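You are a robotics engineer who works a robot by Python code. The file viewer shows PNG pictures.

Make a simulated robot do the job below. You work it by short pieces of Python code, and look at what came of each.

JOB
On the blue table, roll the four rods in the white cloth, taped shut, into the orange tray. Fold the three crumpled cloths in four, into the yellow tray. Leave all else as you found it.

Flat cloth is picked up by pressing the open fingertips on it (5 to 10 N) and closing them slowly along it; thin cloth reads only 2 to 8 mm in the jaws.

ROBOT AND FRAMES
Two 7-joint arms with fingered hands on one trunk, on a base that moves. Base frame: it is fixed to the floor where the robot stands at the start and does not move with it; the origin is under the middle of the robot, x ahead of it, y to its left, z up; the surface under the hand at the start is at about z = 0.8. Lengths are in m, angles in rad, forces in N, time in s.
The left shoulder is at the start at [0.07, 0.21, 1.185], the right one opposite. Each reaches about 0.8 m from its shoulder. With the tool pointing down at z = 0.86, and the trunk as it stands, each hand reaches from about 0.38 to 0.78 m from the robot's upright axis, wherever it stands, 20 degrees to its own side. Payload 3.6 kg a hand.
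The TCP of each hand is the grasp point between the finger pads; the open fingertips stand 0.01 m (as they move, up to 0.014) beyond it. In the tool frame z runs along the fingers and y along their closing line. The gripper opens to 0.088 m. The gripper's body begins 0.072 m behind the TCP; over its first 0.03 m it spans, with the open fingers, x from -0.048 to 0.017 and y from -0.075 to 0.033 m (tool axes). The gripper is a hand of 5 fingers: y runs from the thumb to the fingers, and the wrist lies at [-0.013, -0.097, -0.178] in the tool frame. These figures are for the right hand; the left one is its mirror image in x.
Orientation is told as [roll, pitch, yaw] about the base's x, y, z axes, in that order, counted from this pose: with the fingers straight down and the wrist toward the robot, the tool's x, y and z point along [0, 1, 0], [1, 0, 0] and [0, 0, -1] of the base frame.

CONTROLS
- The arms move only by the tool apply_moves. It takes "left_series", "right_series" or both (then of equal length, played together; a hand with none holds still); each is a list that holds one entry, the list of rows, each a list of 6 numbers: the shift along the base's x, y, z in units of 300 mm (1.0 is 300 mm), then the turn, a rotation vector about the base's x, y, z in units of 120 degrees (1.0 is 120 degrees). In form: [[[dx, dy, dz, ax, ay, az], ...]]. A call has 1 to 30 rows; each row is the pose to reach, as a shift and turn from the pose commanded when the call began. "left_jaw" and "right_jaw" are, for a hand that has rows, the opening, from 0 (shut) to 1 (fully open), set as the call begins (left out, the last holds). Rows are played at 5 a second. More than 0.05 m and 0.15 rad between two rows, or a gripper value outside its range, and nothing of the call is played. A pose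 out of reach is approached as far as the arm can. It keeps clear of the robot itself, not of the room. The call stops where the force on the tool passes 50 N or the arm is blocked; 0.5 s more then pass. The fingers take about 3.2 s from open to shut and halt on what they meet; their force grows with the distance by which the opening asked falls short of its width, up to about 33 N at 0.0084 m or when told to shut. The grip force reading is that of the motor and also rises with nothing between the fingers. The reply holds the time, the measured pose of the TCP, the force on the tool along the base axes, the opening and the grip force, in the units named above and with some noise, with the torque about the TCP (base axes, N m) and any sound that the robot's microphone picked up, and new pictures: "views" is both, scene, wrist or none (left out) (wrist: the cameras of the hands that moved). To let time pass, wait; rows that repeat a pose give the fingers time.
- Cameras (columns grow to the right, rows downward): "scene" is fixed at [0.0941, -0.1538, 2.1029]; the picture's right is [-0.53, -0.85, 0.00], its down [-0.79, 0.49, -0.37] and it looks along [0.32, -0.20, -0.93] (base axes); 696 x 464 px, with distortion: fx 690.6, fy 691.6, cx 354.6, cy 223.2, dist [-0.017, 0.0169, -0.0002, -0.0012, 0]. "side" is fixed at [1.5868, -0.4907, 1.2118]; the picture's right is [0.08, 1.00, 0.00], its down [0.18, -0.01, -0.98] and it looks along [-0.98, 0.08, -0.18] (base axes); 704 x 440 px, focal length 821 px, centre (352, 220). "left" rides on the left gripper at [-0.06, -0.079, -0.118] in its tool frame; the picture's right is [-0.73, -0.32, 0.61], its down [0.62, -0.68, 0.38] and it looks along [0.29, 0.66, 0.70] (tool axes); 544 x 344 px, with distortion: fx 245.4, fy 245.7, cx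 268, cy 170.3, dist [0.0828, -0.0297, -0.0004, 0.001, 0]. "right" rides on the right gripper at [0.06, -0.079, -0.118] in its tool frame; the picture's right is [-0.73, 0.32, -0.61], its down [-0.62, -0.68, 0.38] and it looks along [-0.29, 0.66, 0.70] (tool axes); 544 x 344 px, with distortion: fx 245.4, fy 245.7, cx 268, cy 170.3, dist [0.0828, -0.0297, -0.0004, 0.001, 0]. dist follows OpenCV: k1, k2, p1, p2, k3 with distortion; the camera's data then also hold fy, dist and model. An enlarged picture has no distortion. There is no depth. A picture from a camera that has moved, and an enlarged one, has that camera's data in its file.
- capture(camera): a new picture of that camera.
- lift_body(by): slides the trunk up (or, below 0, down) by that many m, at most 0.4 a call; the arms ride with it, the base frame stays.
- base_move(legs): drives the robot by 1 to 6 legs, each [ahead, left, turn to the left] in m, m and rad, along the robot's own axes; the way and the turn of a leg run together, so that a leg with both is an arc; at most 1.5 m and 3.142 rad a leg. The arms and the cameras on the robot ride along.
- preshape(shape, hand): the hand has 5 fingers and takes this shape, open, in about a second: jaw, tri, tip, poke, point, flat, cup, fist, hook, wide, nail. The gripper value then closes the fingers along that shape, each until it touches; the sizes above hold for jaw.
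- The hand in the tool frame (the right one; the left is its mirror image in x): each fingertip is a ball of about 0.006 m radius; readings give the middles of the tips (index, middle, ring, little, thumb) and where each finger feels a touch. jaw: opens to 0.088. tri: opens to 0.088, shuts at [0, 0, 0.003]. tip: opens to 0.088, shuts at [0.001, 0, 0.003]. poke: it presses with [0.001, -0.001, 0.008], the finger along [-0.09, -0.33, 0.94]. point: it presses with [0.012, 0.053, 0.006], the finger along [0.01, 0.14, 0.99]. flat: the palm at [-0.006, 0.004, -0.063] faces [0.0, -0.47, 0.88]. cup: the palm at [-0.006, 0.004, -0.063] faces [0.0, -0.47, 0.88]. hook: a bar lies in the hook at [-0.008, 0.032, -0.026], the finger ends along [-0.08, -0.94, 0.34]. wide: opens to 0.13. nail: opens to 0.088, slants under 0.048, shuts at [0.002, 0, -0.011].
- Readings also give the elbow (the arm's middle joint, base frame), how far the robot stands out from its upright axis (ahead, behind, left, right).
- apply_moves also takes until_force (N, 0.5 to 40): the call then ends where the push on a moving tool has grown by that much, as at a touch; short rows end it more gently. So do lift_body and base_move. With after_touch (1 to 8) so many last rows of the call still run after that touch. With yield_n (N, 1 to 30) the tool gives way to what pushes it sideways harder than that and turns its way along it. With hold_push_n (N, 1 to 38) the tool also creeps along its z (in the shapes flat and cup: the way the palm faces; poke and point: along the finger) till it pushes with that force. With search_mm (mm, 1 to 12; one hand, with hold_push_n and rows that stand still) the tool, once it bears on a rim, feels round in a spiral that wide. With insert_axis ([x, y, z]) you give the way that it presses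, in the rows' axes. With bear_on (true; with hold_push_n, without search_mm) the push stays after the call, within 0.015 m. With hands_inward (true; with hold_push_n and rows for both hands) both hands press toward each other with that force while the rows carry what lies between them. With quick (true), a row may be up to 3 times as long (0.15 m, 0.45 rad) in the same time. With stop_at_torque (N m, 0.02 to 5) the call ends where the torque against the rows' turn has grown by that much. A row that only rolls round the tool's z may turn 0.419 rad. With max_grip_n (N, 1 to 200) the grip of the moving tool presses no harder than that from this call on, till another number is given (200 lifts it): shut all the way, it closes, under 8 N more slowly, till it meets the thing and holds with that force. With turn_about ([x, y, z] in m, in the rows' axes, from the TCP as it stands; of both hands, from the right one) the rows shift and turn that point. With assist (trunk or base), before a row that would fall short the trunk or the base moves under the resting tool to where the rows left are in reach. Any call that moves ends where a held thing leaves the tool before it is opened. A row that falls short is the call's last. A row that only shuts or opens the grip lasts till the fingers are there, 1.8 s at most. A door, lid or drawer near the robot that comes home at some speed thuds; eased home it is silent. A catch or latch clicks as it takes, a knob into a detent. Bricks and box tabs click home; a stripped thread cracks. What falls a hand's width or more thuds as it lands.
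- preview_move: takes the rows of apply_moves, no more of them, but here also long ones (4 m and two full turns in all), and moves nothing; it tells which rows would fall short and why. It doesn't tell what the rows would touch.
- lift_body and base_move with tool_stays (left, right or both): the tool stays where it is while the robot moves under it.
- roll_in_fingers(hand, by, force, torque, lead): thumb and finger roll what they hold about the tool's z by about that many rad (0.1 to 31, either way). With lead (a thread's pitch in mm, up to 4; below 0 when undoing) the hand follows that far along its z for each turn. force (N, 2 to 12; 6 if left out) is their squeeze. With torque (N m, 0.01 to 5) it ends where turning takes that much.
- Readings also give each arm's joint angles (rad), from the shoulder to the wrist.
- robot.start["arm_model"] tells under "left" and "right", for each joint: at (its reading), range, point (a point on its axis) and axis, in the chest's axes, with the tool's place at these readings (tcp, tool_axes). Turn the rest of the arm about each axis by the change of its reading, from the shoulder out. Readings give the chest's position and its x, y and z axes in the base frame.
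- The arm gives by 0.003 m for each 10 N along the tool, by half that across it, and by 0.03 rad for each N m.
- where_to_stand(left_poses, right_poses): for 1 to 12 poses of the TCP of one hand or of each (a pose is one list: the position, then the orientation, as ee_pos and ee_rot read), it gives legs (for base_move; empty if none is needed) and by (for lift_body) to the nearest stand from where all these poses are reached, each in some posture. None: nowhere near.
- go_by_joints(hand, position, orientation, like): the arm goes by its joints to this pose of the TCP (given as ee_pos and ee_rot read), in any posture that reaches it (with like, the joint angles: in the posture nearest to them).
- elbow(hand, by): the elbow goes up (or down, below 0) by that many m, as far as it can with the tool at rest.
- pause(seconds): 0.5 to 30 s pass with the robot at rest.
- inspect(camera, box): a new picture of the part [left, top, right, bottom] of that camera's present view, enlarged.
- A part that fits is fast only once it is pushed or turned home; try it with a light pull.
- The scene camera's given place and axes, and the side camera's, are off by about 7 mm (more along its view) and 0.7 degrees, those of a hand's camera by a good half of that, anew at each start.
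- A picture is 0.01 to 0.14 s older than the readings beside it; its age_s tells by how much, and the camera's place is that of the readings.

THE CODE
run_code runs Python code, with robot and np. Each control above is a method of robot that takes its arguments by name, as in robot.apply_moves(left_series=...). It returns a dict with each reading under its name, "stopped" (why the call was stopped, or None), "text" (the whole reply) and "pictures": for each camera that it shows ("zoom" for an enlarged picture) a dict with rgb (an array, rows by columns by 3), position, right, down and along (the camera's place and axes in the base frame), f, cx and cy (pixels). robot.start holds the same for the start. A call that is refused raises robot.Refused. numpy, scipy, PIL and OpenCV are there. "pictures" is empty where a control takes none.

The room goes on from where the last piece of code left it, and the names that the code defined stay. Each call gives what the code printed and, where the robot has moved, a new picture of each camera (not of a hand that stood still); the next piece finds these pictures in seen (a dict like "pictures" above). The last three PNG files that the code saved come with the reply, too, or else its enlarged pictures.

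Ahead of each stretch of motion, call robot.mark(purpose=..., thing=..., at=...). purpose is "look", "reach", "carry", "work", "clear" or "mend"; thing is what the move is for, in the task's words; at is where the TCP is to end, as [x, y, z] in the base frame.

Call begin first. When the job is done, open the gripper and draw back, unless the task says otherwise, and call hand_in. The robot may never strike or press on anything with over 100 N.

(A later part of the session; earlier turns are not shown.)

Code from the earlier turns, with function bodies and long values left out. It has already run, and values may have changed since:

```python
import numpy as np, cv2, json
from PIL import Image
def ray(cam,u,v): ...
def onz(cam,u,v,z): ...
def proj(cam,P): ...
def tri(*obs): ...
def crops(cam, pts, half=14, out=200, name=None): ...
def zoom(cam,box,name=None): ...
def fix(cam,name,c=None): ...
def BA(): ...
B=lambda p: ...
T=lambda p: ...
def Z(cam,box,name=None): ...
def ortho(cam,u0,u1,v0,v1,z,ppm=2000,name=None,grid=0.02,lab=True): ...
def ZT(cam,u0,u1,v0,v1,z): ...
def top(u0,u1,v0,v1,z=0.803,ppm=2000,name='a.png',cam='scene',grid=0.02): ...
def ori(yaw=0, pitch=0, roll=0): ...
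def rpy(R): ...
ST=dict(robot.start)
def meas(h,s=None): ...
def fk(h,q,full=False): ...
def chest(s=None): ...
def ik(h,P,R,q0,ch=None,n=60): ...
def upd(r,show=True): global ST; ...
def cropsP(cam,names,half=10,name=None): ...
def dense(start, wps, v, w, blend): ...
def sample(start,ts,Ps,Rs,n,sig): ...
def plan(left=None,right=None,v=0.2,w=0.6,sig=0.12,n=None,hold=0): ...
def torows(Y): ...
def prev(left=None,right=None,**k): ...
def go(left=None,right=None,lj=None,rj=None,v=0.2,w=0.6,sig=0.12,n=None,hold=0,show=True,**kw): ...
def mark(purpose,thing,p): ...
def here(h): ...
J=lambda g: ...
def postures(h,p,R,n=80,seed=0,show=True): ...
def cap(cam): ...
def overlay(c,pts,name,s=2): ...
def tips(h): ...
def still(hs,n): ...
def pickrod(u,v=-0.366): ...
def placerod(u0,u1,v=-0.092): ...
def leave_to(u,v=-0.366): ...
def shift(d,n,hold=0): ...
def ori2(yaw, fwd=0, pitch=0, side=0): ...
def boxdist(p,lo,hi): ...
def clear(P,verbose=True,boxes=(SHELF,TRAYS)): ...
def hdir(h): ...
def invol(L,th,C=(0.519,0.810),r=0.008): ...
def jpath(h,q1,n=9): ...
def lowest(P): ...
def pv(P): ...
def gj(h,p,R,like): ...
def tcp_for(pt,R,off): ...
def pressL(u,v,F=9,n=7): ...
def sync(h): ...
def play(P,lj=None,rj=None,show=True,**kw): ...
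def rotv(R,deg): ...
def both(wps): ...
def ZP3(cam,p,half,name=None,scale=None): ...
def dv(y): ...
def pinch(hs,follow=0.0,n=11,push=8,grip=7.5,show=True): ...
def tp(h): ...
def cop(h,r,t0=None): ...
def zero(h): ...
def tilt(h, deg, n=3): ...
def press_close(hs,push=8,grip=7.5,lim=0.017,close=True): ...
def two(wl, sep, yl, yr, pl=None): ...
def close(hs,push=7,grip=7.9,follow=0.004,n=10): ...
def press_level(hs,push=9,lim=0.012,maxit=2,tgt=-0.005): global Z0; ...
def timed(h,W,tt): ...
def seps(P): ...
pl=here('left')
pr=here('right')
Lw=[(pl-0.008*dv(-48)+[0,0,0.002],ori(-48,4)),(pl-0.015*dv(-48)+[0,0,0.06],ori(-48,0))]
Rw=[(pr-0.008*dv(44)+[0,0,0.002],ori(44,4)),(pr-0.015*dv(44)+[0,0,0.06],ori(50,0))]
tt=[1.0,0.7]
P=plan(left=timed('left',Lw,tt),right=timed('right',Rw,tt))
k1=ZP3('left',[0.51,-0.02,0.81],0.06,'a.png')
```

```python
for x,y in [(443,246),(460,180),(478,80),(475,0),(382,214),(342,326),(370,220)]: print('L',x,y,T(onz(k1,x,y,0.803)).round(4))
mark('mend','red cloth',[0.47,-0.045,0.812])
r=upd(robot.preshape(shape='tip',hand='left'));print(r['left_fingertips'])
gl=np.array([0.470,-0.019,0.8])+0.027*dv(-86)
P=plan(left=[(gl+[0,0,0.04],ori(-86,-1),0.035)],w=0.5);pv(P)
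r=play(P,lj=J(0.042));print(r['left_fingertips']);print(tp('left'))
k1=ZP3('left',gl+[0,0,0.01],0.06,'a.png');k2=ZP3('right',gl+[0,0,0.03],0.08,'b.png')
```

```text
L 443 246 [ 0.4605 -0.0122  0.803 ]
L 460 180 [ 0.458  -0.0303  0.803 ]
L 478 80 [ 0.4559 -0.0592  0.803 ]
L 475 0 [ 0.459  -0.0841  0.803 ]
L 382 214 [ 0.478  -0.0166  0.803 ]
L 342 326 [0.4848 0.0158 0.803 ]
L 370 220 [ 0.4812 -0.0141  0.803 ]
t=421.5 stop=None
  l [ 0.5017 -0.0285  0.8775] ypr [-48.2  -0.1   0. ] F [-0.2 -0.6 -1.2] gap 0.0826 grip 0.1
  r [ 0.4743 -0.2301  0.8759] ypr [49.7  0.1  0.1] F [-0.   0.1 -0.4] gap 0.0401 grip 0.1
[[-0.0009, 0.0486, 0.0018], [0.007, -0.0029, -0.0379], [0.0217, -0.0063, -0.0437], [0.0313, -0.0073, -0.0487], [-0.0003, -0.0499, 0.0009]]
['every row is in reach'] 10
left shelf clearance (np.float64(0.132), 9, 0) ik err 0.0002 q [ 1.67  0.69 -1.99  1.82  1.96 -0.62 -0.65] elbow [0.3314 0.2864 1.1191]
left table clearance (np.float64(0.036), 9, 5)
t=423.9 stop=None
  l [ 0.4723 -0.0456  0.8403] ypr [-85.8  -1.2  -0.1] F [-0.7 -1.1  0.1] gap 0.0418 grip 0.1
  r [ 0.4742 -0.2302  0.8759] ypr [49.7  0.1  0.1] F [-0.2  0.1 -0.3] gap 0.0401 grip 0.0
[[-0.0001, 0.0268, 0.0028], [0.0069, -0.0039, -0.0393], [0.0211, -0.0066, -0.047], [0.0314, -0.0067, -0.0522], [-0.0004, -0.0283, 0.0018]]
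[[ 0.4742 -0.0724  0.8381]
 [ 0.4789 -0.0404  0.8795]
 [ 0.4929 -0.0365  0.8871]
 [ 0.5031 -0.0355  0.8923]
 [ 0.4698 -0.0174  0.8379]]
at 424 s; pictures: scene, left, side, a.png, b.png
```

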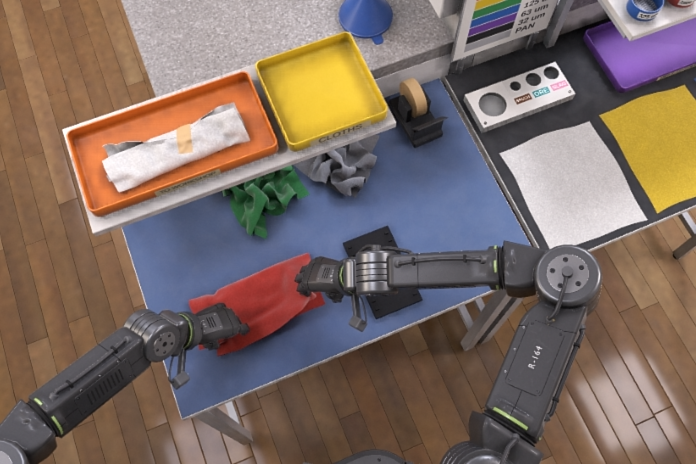

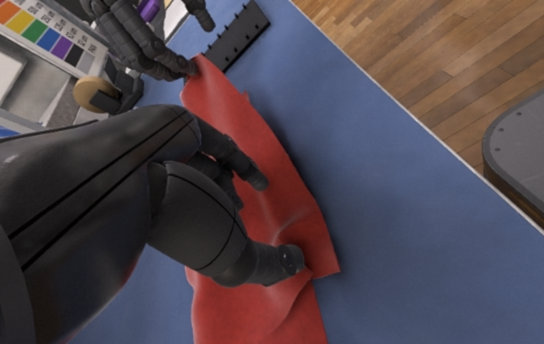

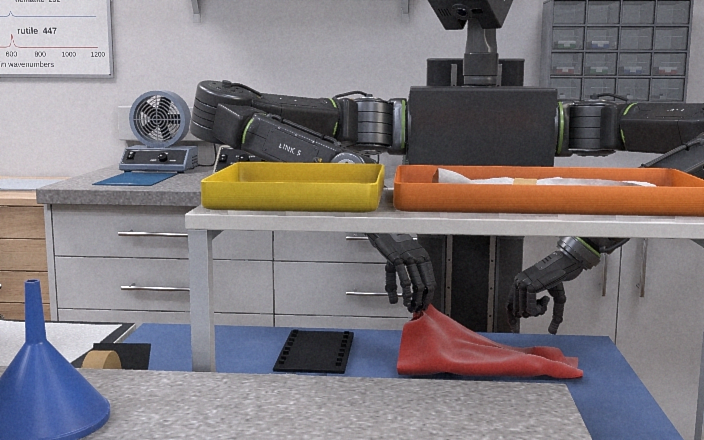

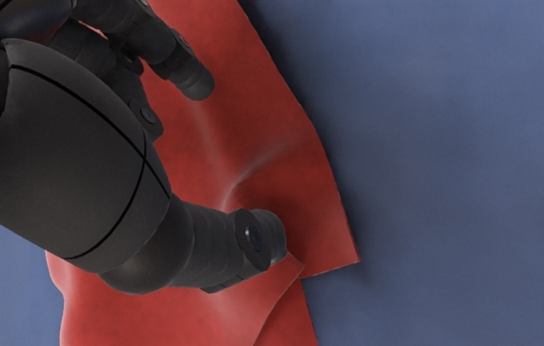

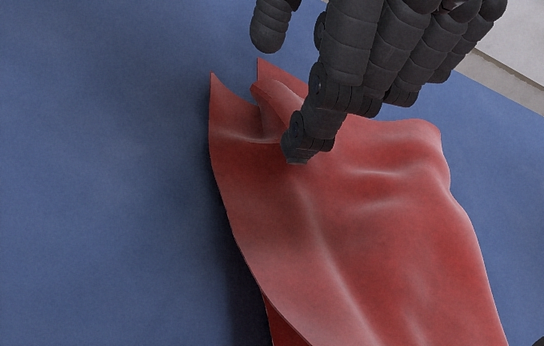

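```python
gl=np.array([0.467,-0.0195,0.8])+0.0275*dv(-88)
go(left=[(gl+[0,0,0.0122],ori(-88,-1.1),0.06)],show=False)
r=press_level(['left'])
def close2(hs,follow=0.012,tl=1.5,push=9,grip=15,n=7):
    kw={('lj' if h=='left' else 'rj'):0 for h in hs}
    P={}
    for h in hs:
        Y=shift(hdir(h)*follow,n-2,2);Y[:,3:]=tilt(h,tl,n)[:,3:]*np.minimum(1,np.arange(1,n+1)/(n-2))[:,None];P[h]=Y
    r=play(P,hold_push_n=push,max_grip_n=grip,**kw)
    for h in hs: print(h,ST[h+'_fingertips'])
    return r
r=close2(['left'])
k1=ZP3('left',here('left'),0.05,'a.png');k2=ZP3('right',here('left'),0.05,'b.png')
```

```text
cop {'left': (array([ 0.0113, -0.0341]), np.float64(-7.7))} [None]
cop {'left': (array([ 0.0177, -0.0036]), np.float64(-6.2))} [None]
t=428.5 stop=None
  l [ 0.4683 -0.0581  0.8107] ypr [-88.1  -1.8   0.3] F [-1.8  5.8 10.8] gap 0.0262 grip 15.7
  r [ 0.4738 -0.2301  0.8762] ypr [49.8  0.1  0.1] F [-0.3 -0.  -0.3] gap 0.0401 grip 0.1
left [[-0.0022, 0.0014, 0.0006], [0.0071, -0.0027, -0.0408], [0.0211, -0.0066, -0.047], [0.0309, -0.0071, -0.0531], [0.0003, -0.0327, 0.0023]]
at 429 s; pictures: scene, left, side, a.png, b.png
```

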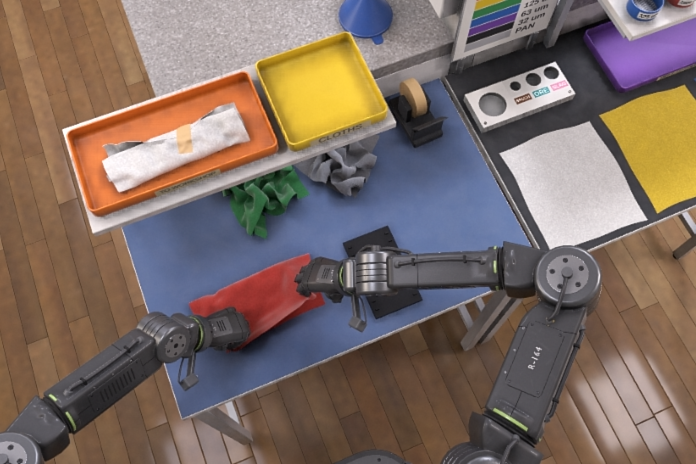

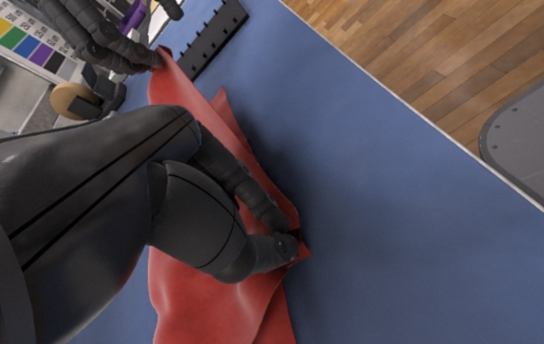

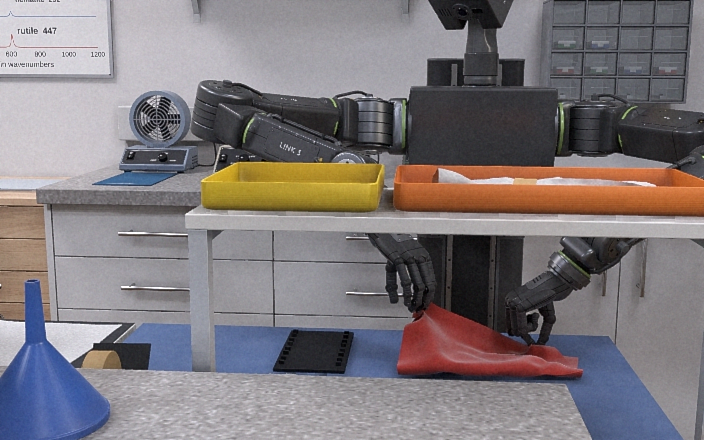

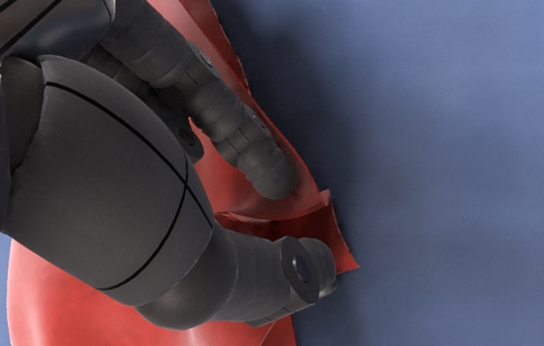

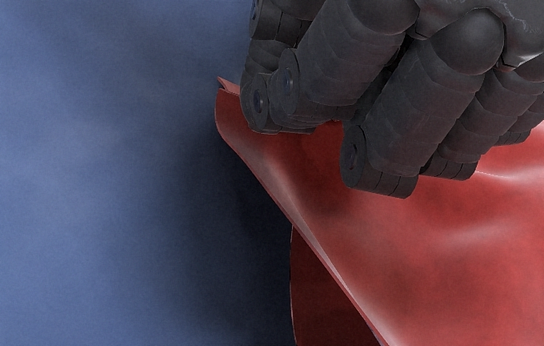

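```python
Y=tilt('left',-3.0,6);Y[0,3:]*=0.6;Y[:,:3]=np.outer([0.2,0.5,0.8,1,1,1],-hdir('left')*0.006)
r=play({'left':Y},lj=0,hold_push_n=5,max_grip_n=15);print(ST['left_fingertips'])
k1=ZP3('left',here('left'),0.05,'a.png');k2=ZP3('right',here('left'),0.05,'b.png')
```

```text
t=430.6 stop=None
  l [ 0.4669 -0.0524  0.809 ] ypr [-88.    1.2  -0.1] F [-3.  -0.2  4.2] gap 0.0000 grip 14.9
  r [ 0.4739 -0.2299  0.8763] ypr [49.8  0.1  0.1] F [-0.4  0.  -0.3] gap 0.0401 grip 0.0
[[-0.0037, -0.0104, -0.0017], [0.0065, -0.0022, -0.0488], [0.0207, -0.0043, -0.0549], [0.03, -0.0046, -0.0597], [0.0027, -0.0122, 0.001]]
at 431 s; pictures: scene, left, side, a.png, b.png
```

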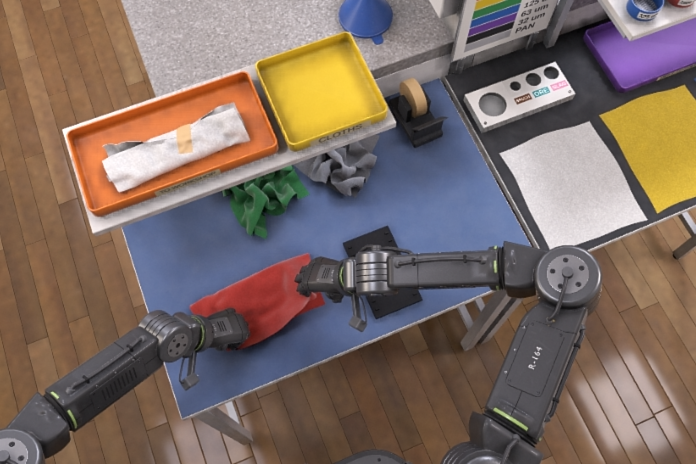

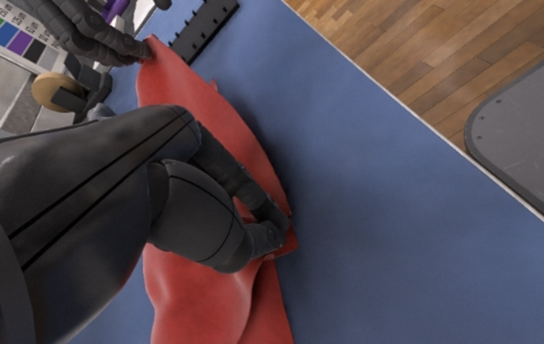

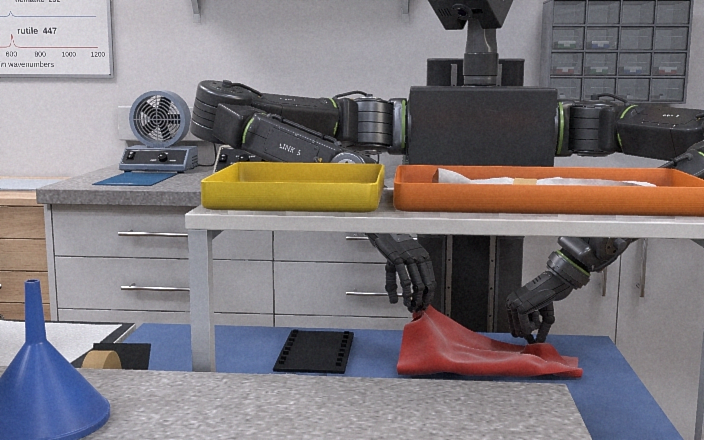

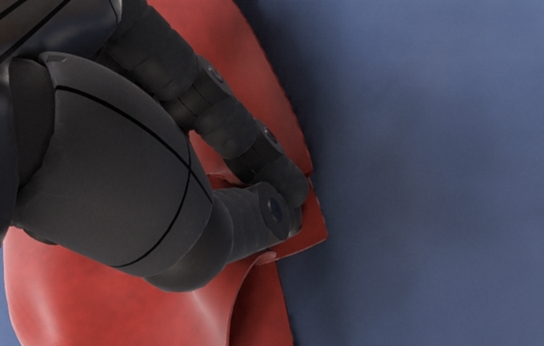

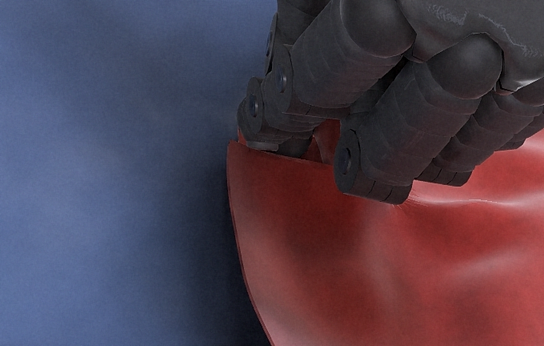

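```python
r=go(left=[(here('left')+[0,0,0.026],ori(-88,-1),0.05)]);print(ST['left_fingertips'])
k1=ZP3('left',here('left'),0.05,'a.png');k2=ZP3('right',here('left')+[0,0,-0.015],0.05,'b.png')
```

```text
t=431.8 stop=stopped in row 4 (left hand): the held thing left the tool; the commanded pose is now the measured one
  l [ 0.4677 -0.0527  0.8242] ypr [-88.1   0.   -0.1] F [-0.6 -1.3 -0.2] gap 0.0000 grip 14.5
  r [ 0.4738 -0.2298  0.8762] ypr [49.7  0.1  0.1] F [-0.3 -0.  -0.2] gap 0.0401 grip 0.1
   ['stopped in row 4 (left hand): the held thing left the tool; the commanded pose is now the measured one']
[[-0.0049, -0.0154, -0.0047], [0.0065, -0.0022, -0.0488], [0.0207, -0.0043, -0.0549], [0.03, -0.0046, -0.0597], [0.0029, -0.0023, -0.0017]]
at 432 s; pictures: scene, left, side, a.png, b.png
```

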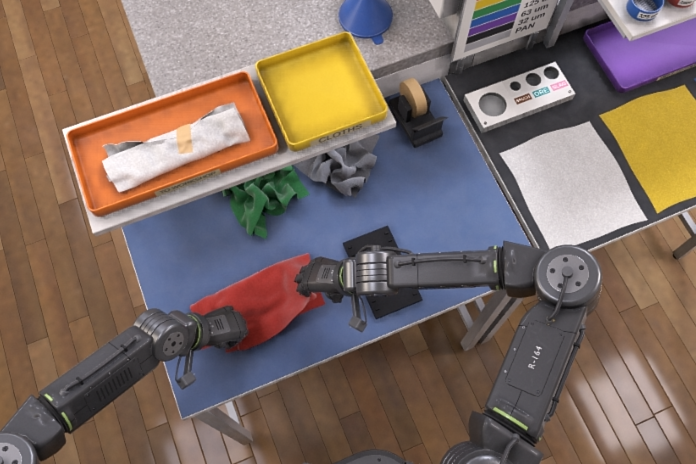

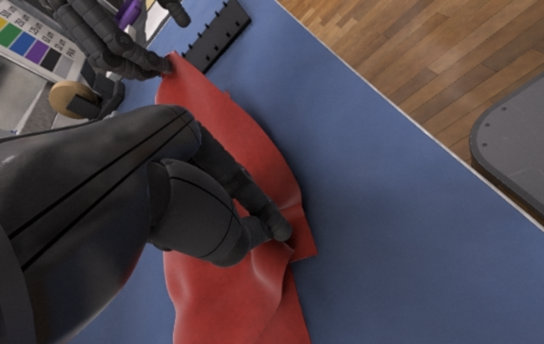

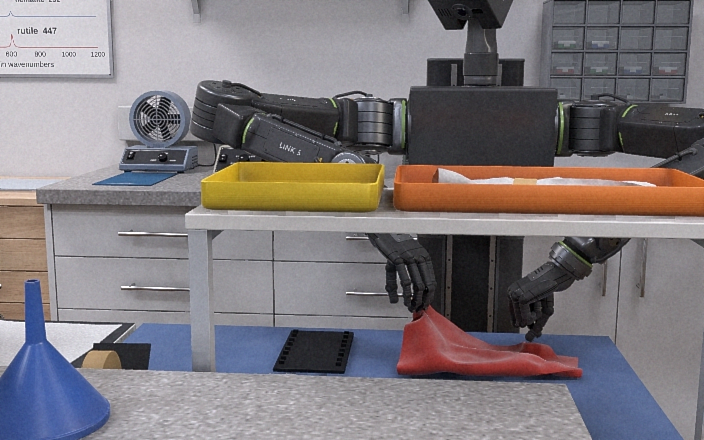

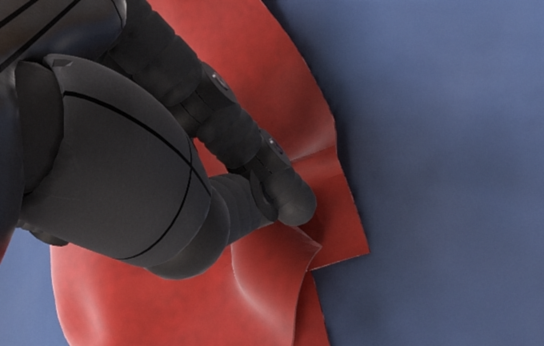

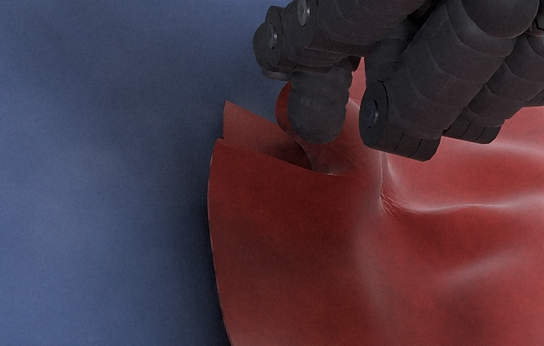

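```python
for nm,ob in dict(crest=[(k1,333,146),(k2,219,139)],tip=[(k1,369,254),(k2,225,101)]).items():
    p,e=tri(*ob);print(nm,T(p).round(4),e)
go(left=[(here('left')+[0,0.006,0.022],ori(-88,-1),0.08)],lj=J(0.02),show=False)
r=upd(robot.preshape(shape='jaw',hand='left'),False)
r=go(left=[([0.467,-0.046,0.832],ori(-88,-1),0.01)],lj=J(0.038));print(tp('left'))
k1=ZP3('left',[0.467,-0.044,0.81],0.05,'a.png');k2=ZP3('right',[0.467,-0.044,0.81],0.05,'b.png')
```

```text
crest [ 0.4517 -0.055   0.8159] [0.0007, 0.0007]
tip [ 0.4599 -0.0281  0.8038] [0.0005, 0.0005]
t=437.8 stop=None
  l [ 0.4673 -0.0466  0.8322] ypr [-88.   -0.6   0.1] F [-0.3 -0.7  0.5] gap 0.0386 grip 0.0
  r [ 0.4739 -0.2298  0.876 ] ypr [49.7  0.2  0.1] F [-0.4 -0.2 -0.1] gap 0.0401 grip 0.1
[[ 0.463  -0.0721  0.8295]
 [ 0.4767 -0.0715  0.8291]
 [ 0.491  -0.0714  0.832 ]
 [ 0.5041 -0.072   0.842 ]
 [ 0.4662 -0.0211  0.8298]]
at 438 s; pictures: scene, left, side, a.png, b.png
```

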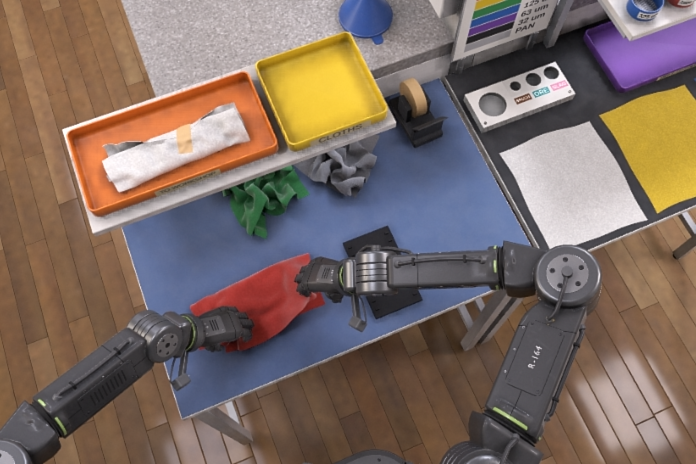

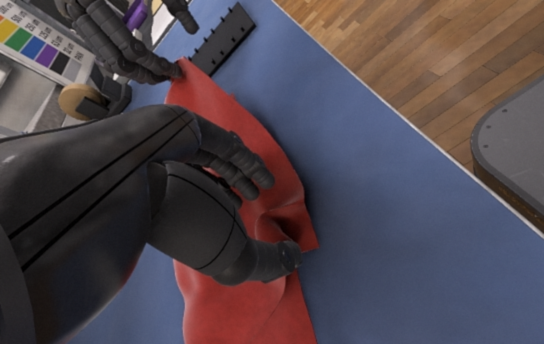

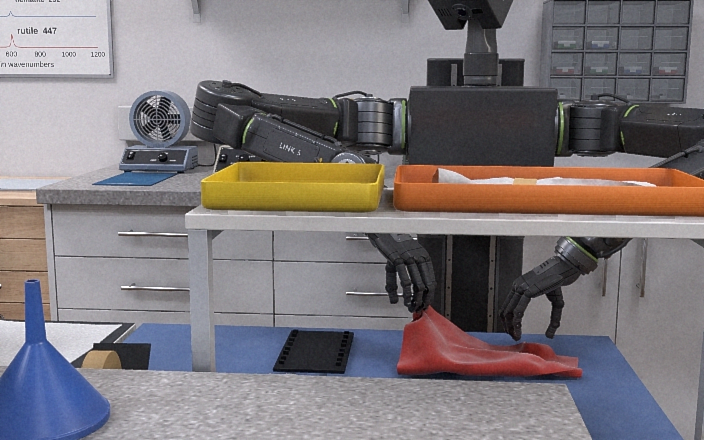

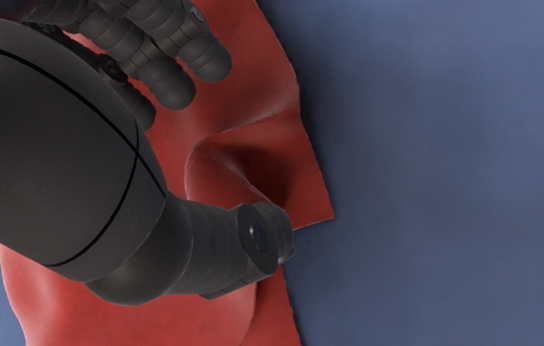

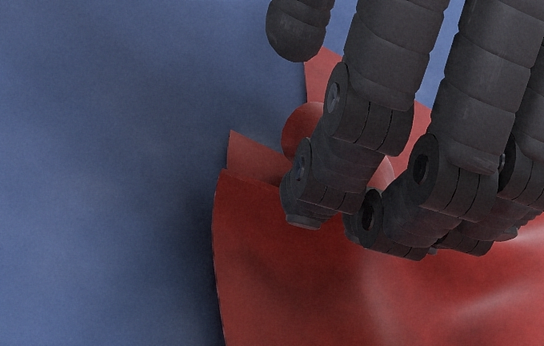

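```python
go(left=[([0.463,-0.057,0.826],ori(-88,-0.7),0.04),([0.463,-0.058,0.8118],ori(-88,-0.7),0.04)],show=False)
r=press_level(['left'],push=6,lim=0.02,maxit=1,tgt=0)
r=close2(['left'],follow=0.003,tl=0.5,push=5,grip=15,n=8)
k1=ZP3('left',here('left'),0.05,'a.png');k2=ZP3('right',here('left'),0.05,'b.png')
```

```text
cop {'left': (array([-0.0061,  0.0042]), np.float64(-7.3))} [None]
t=442.5 stop=None
  l [ 0.4632 -0.0619  0.8098] ypr [-88.   -1.   -0.1] F [-1.4 -1.   0.3] gap 0.0071 grip 15.1
  r [ 0.4739 -0.2297  0.8759] ypr [49.7  0.2  0.1] F [-0.2 -0.3 -0.2] gap 0.0401 grip 0.1
left [[-0.0052, 0.0067, 0.0021], [0.009, 0.001, 0.0021], [0.0225, 0.0004, 0.0005], [0.0357, 0.0025, -0.0108], [-0.001, -0.0067, 0.0015]]
at 443 s; pictures: scene, left, side, a.png, b.png
```

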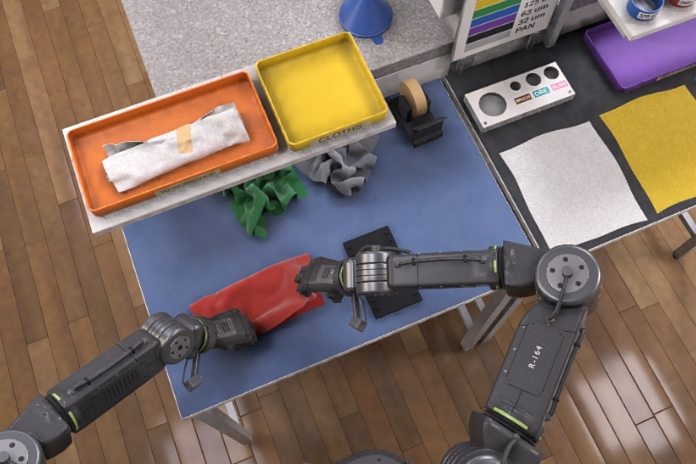

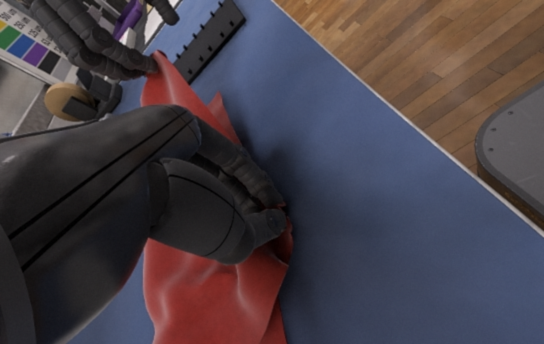

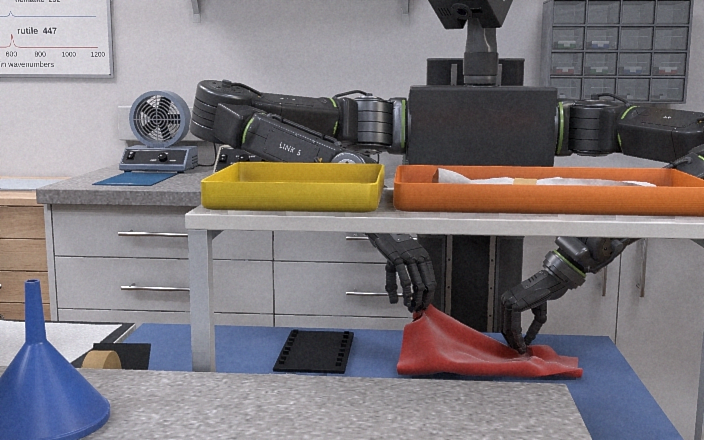

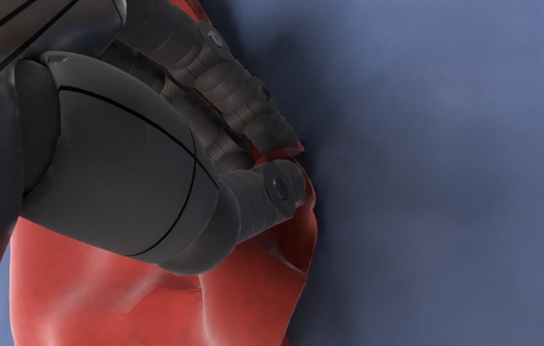

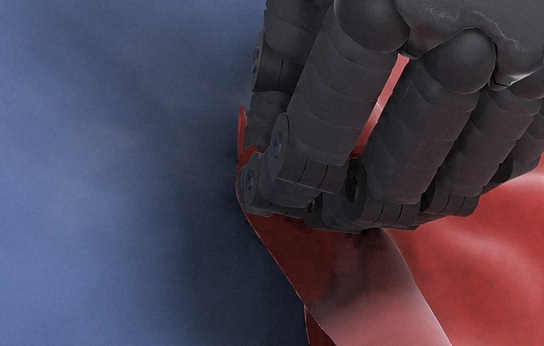

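```python
Lw=[([0.475,-0.058,0.85],ori(-88,-2)),([0.53,-0.042,0.895],ori(-84,-3)),([0.62,-0.034,0.915],ori(-80,-3))]
Rw=[([0.487,-0.222,0.878],ori(50,0)),([0.535,-0.22,0.90],ori(50,-2)),([0.612,-0.22,0.915],ori(50,-3))]
tt=[0.9,0.7,0.9]
P=plan(left=timed('left',Lw,tt),right=timed('right',Rw,tt));pv(P);seps(P)
mark('mend','red cloth',Lw[-1][0])
r=play(P,rj=0,max_grip_n=15)
top(0.36,0.70,-0.33,0.1,0.803,2000,'c.png');
for nm,c in(('a.png','left'),('b.png','right')): Image.fromarray(cap(c)['rgb']).resize((1088,688),Image.BICUBIC).save(nm)
```

```text
['every row is in reach'] 15
left shelf clearance (np.float64(-0.005), 14, 0) ik err 0.0002 q [ 1.62  0.47 -1.73  1.12  2.22 -0.99 -0.95] elbow [0.3651 0.224  1.1158]
right shelf clearance (np.float64(0.038), 14, 2) ik err 0.0002 q [ 1.73  0.71 -1.88  1.51  1.81 -0.68 -0.16] elbow [ 0.3279 -0.4886  1.1394]
hands apart 0.056 5
left table clearance (np.float64(0.008), 0, 5)
right table clearance (np.float64(0.071), 0, 5)
sep [0.18  0.177 0.174 0.171 0.168 0.168 0.17  0.174 0.177 0.179 0.181 0.183 0.184 0.186 0.186]
t=446.5 stop=None
  l [ 0.6201 -0.034   0.9155] ypr [-80.1  -3.3   0.1] F [-0.3 -1.1 -0.5] gap 0.0000 grip 15.3
  r [ 0.6112 -0.2203  0.9153] ypr [49.6 -3.   0.2] F [-0.9 -0.  -0.3] gap 0.0000 grip 2.7
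at 448 s; pictures: scene, right, left, side, c.png, a.png, b.png
```

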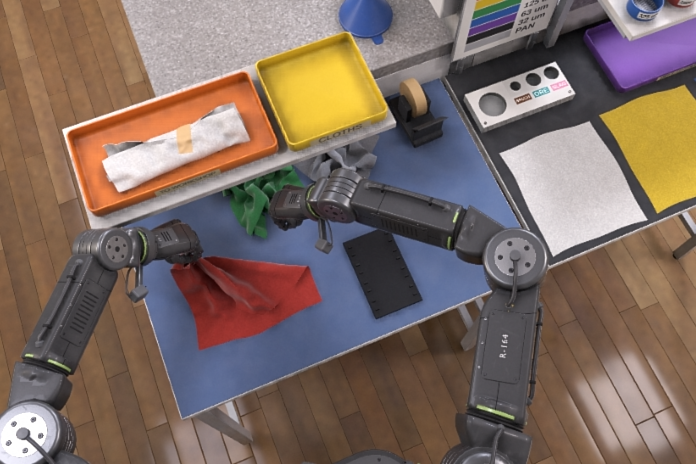

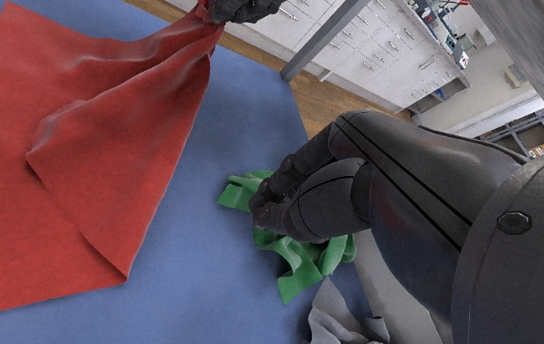

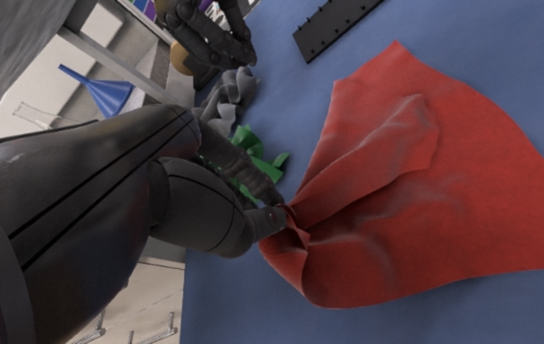

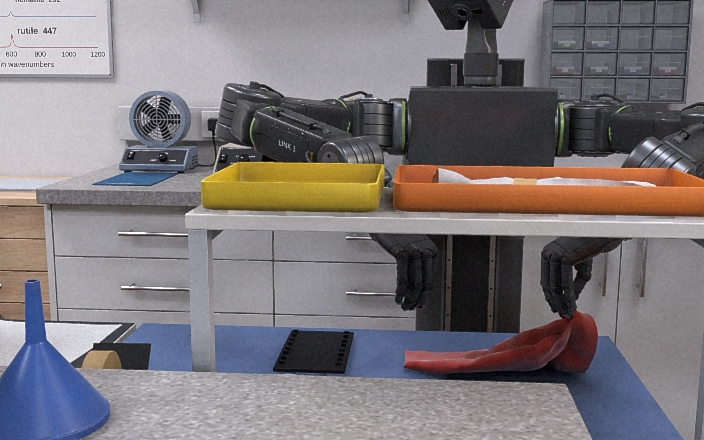

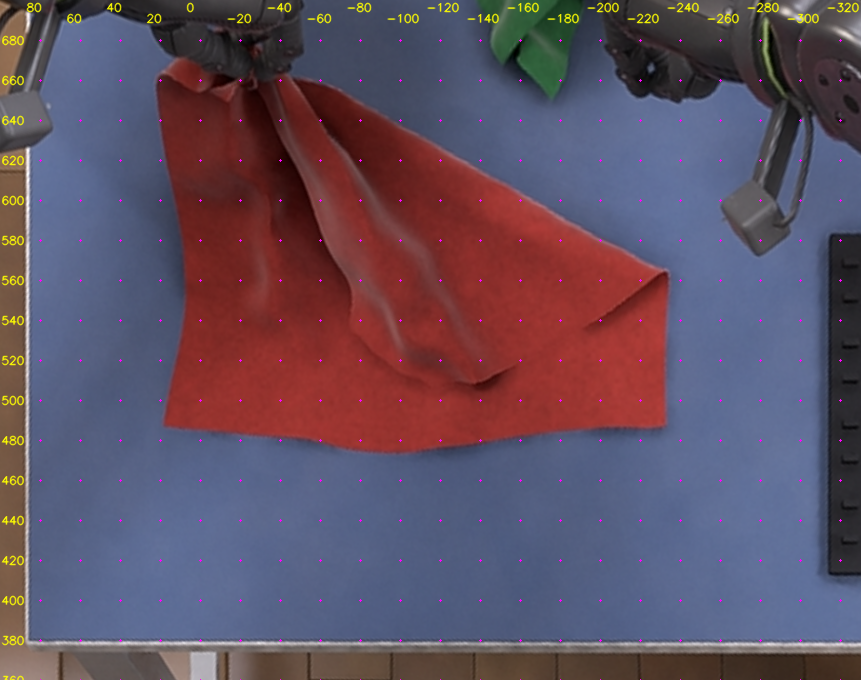

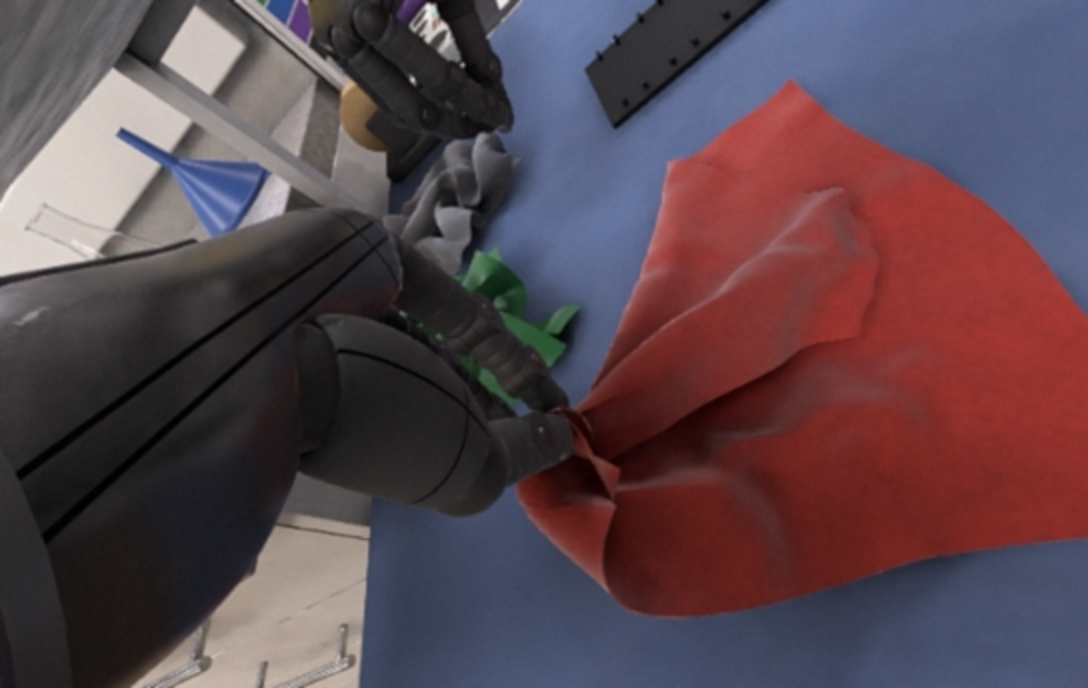

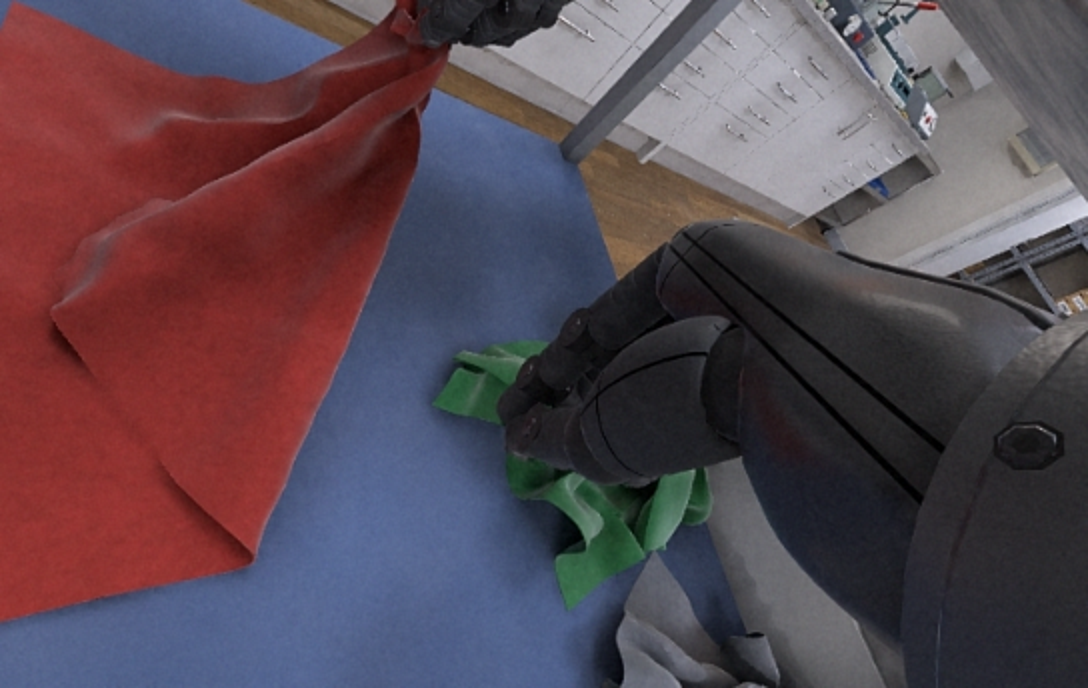

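```python
k1=ZP3('left',[0.53,-0.115,0.81],0.05,'a.png');k2=ZP3('right',[0.53,-0.115,0.81],0.05,'b.png');k3=ZP3('scene',[0.53,-0.115,0.81],0.05,'c.png')
```

```text
at 449 s; pictures: a.png, b.png, c.png
```

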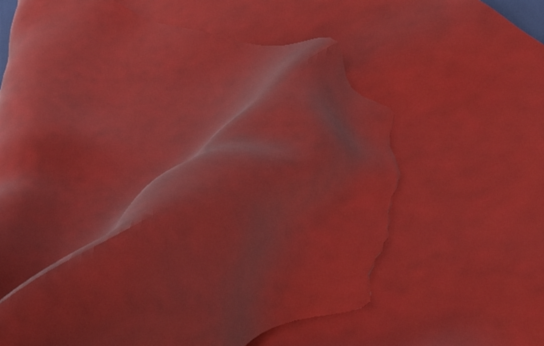

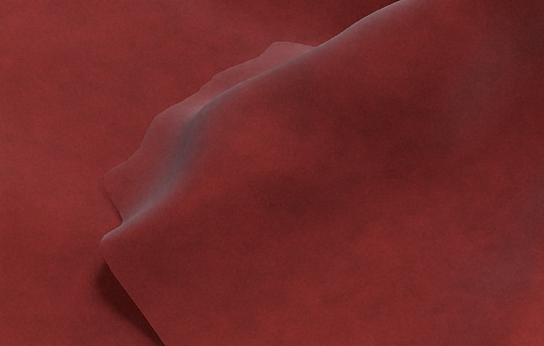

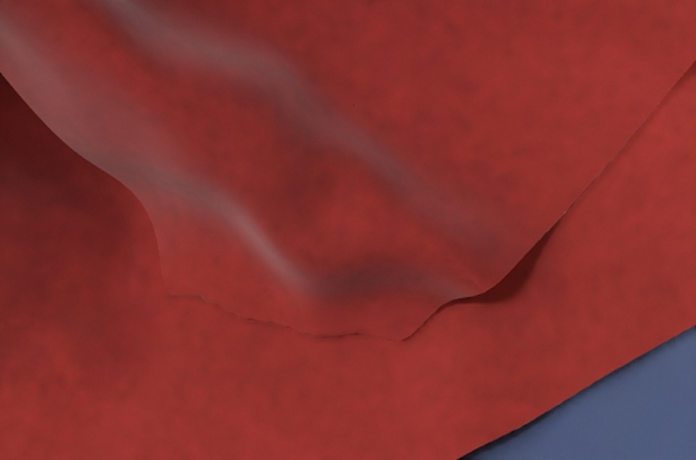

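```python
for nm,ob in dict(crest=[(k1,328,39),(k2,103,240),(k3,478,294)],A=[(k1,392,110),(k2,103,178),(k3,403,340)],Bq=[(k1,370,303),(k2,275,42),(k3,168,293)],mid=[(k1,200,152),(k2,205,108)]).items():
    p,e=tri(*ob);print(nm,T(p).round(4),e)
k4=ZP3('side',[0.53,-0.115,0.82],0.05,'a.png')
for x,y in [(555,225),(440,308)]: print(T(onz(k3,x,y,0.804)).round(4))
```

```text
crest [ 0.5041 -0.1367  0.818 ] [0.0007, 0.0009, 0.0012]
A [ 0.5031 -0.1174  0.8075] [0.001, 0.0006, 0.0006]
Bq [ 0.5317 -0.075   0.8076] [0.0012, 0.0008, 0.0012]
mid [ 0.5301 -0.1152  0.833 ] [0.0119, 0.0119]
[ 0.516  -0.1561  0.804 ]
[ 0.5083 -0.1269  0.804 ]
at 449 s; pictures: a.png
```

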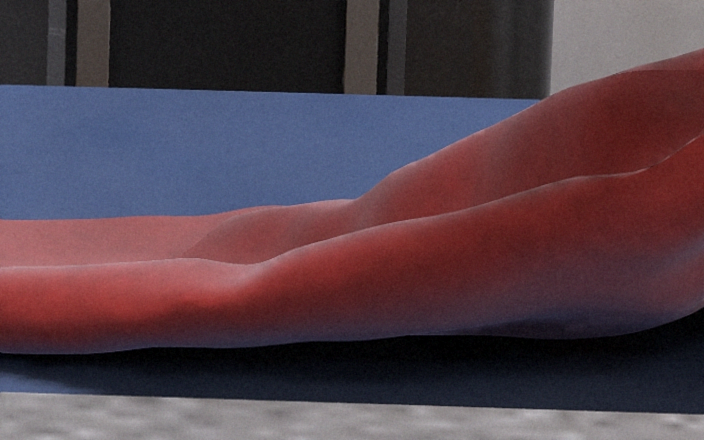

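```python
def pv(P,quiet=False):
    r=robot.preview_move(**{h+'_series':torows(Y if len(Y)<=30 else Y[np.linspace(0,len(Y)-1,30).astype(int)]) for h,Y in P.items()})
    print([l for l in r['text'].split('\n') if 'fingertips' not in l],len(next(iter(P.values()))));clear(P);lowest(P)
    import io,contextlib,re
    b=io.StringIO()
    with contextlib.redirect_stdout(b): clear(P)
    cl=[float(x) for x in re.findall(r'clearance \(np.float64\((-?[\d.]+)\)',b.getvalue())]+[float(x) for x in re.findall(r'apart (-?[\d.]+)',b.getvalue())]
    return ('every row is in reach' in r['text']) and min(cl)>0.003
gr=np.array([0.514,-0.137,0.8])
P=plan(right=[([0.54,-0.17,0.88],ori(70,-1)),(gr+[0,0,0.04],ori(82,-0.7),0.1)],v=0.12)
ok=pv(P)
if ok:
    mark('mend','red cloth',gr+[0,0,0.012])
    r=play(P,rj=J(0.036));print(tp('right'))
    k1=ZP3('left',gr+[0,0,0.02],0.06,'a.png');k2=ZP3('right',gr+[0,0,0.01],0.05,'b.png')
```

```text
['every row is in reach'] 9
right shelf clearance (np.float64(0.042), 0, 2) ik err 0.0001 q [ 1.55  0.62 -1.82  1.65  1.89 -0.72 -0.59] elbow [ 0.346  -0.4648  1.0936]
right table clearance (np.float64(0.035), 8, 5)
t=450.9 stop=None
  l [ 0.6201 -0.0337  0.9154] ypr [-80.1  -3.3   0.1] F [-0.5 -1.2 -0.4] gap 0.0000 grip 15.6
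  r [ 0.5139 -0.1366  0.8396] ypr [81.8 -0.5  0.1] F [-0.1 -0.3  0.2] gap 0.0357 grip 0.0
[[ 0.5121 -0.1113  0.8372]
 [ 0.5271 -0.1143  0.8355]
 [ 0.5405 -0.116   0.8397]
 [ 0.5532 -0.1157  0.8506]
 [ 0.5103 -0.1614  0.8374]]
at 451 s; pictures: scene, right, side, a.png, b.png
```

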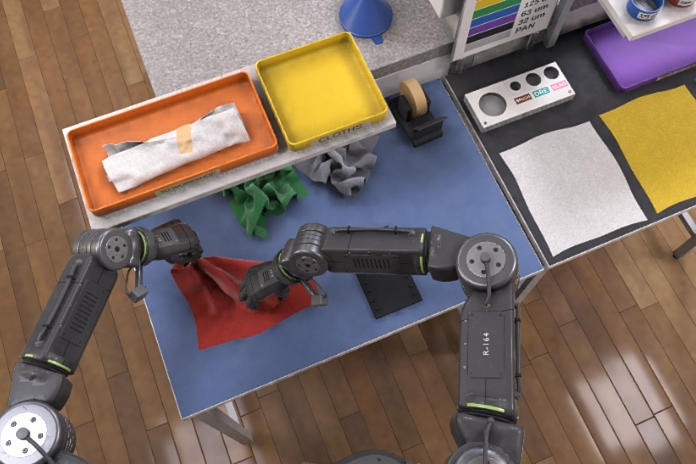

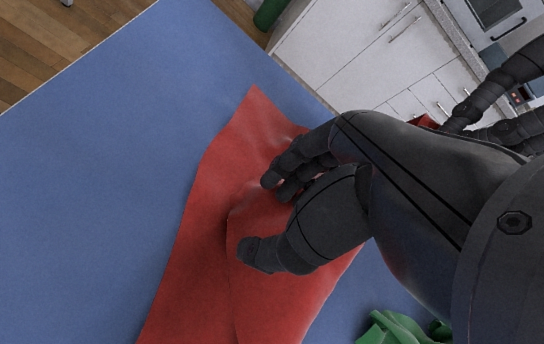

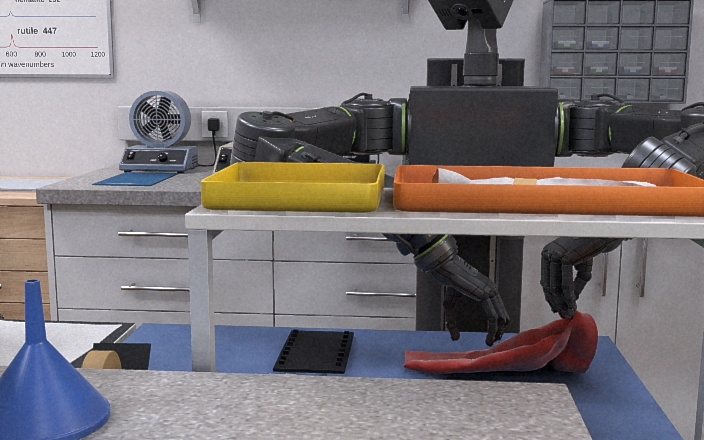

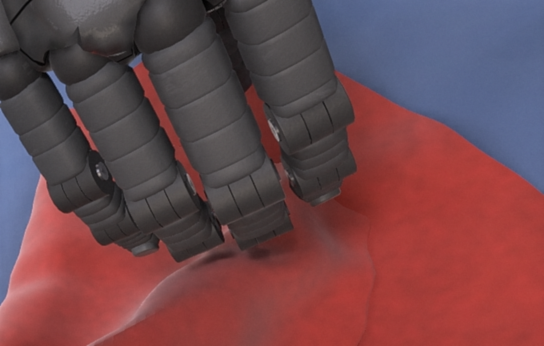

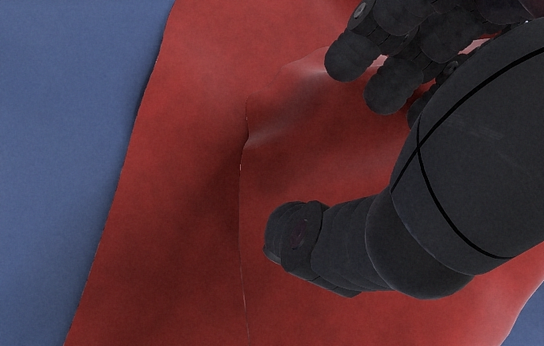

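```python
gr=np.array([0.5195,-0.134,0.8])
P=plan(right=[(gr+[0,0,0.03],ori(102,-0.8),0.03),(gr+[0,0,0.0135],ori(102,-0.8),0.04)])
if pv(P):
    r=play(P,show=False)
    r=play(still(['right'],2),hold_push_n=3)
    r=close2(['right'],follow=0.002,tl=0.3,push=3,grip=12,n=7)
    k1=ZP3('left',gr+[0,0,0.02],0.06,'a.png');k2=ZP3('right',gr+[0,0,0.01],0.05,'b.png')
```

```text
['every row is in reach'] 7
right shelf clearance (np.float64(0.066), 3, 0) ik err 0.0001 q [ 1.42  0.51 -1.7   1.41  2.07 -0.97 -1.12] elbow [ 0.3572 -0.4353  1.0593]
right table clearance (np.float64(0.009), 6, 5)
t=453.5 stop=None
  l [ 0.6201 -0.0342  0.9147] ypr [-80.1  -3.3   0.1] F [-0.2 -1.2  0. ] gap 0.0000 grip 15.0
  r [ 0.5192 -0.1337  0.812 ] ypr [101.6  -0.7   0.3] F [-0.4  0.1  0.6] gap 0.0359 grip 0.0
t=455.5 stop=None
  l [ 0.62   -0.0343  0.9148] ypr [-80.1  -3.3   0.1] F [-0.5 -1.5  0.1] gap 0.0000 grip 14.9
  r [ 0.5191 -0.1321  0.8117] ypr [101.6  -1.    0. ] F [ 0.2 -0.8  2.3] gap 0.0000 grip 12.0
right [[0.0049, 0.0011, 0.0028], [-0.0103, -0.0001, 0.0031], [-0.023, -0.0009, 0.0009], [-0.0361, 0.0002, -0.0099], [-0.0009, -0.0073, 0.003]]
at 456 s; pictures: scene, right, side, a.png, b.png
```

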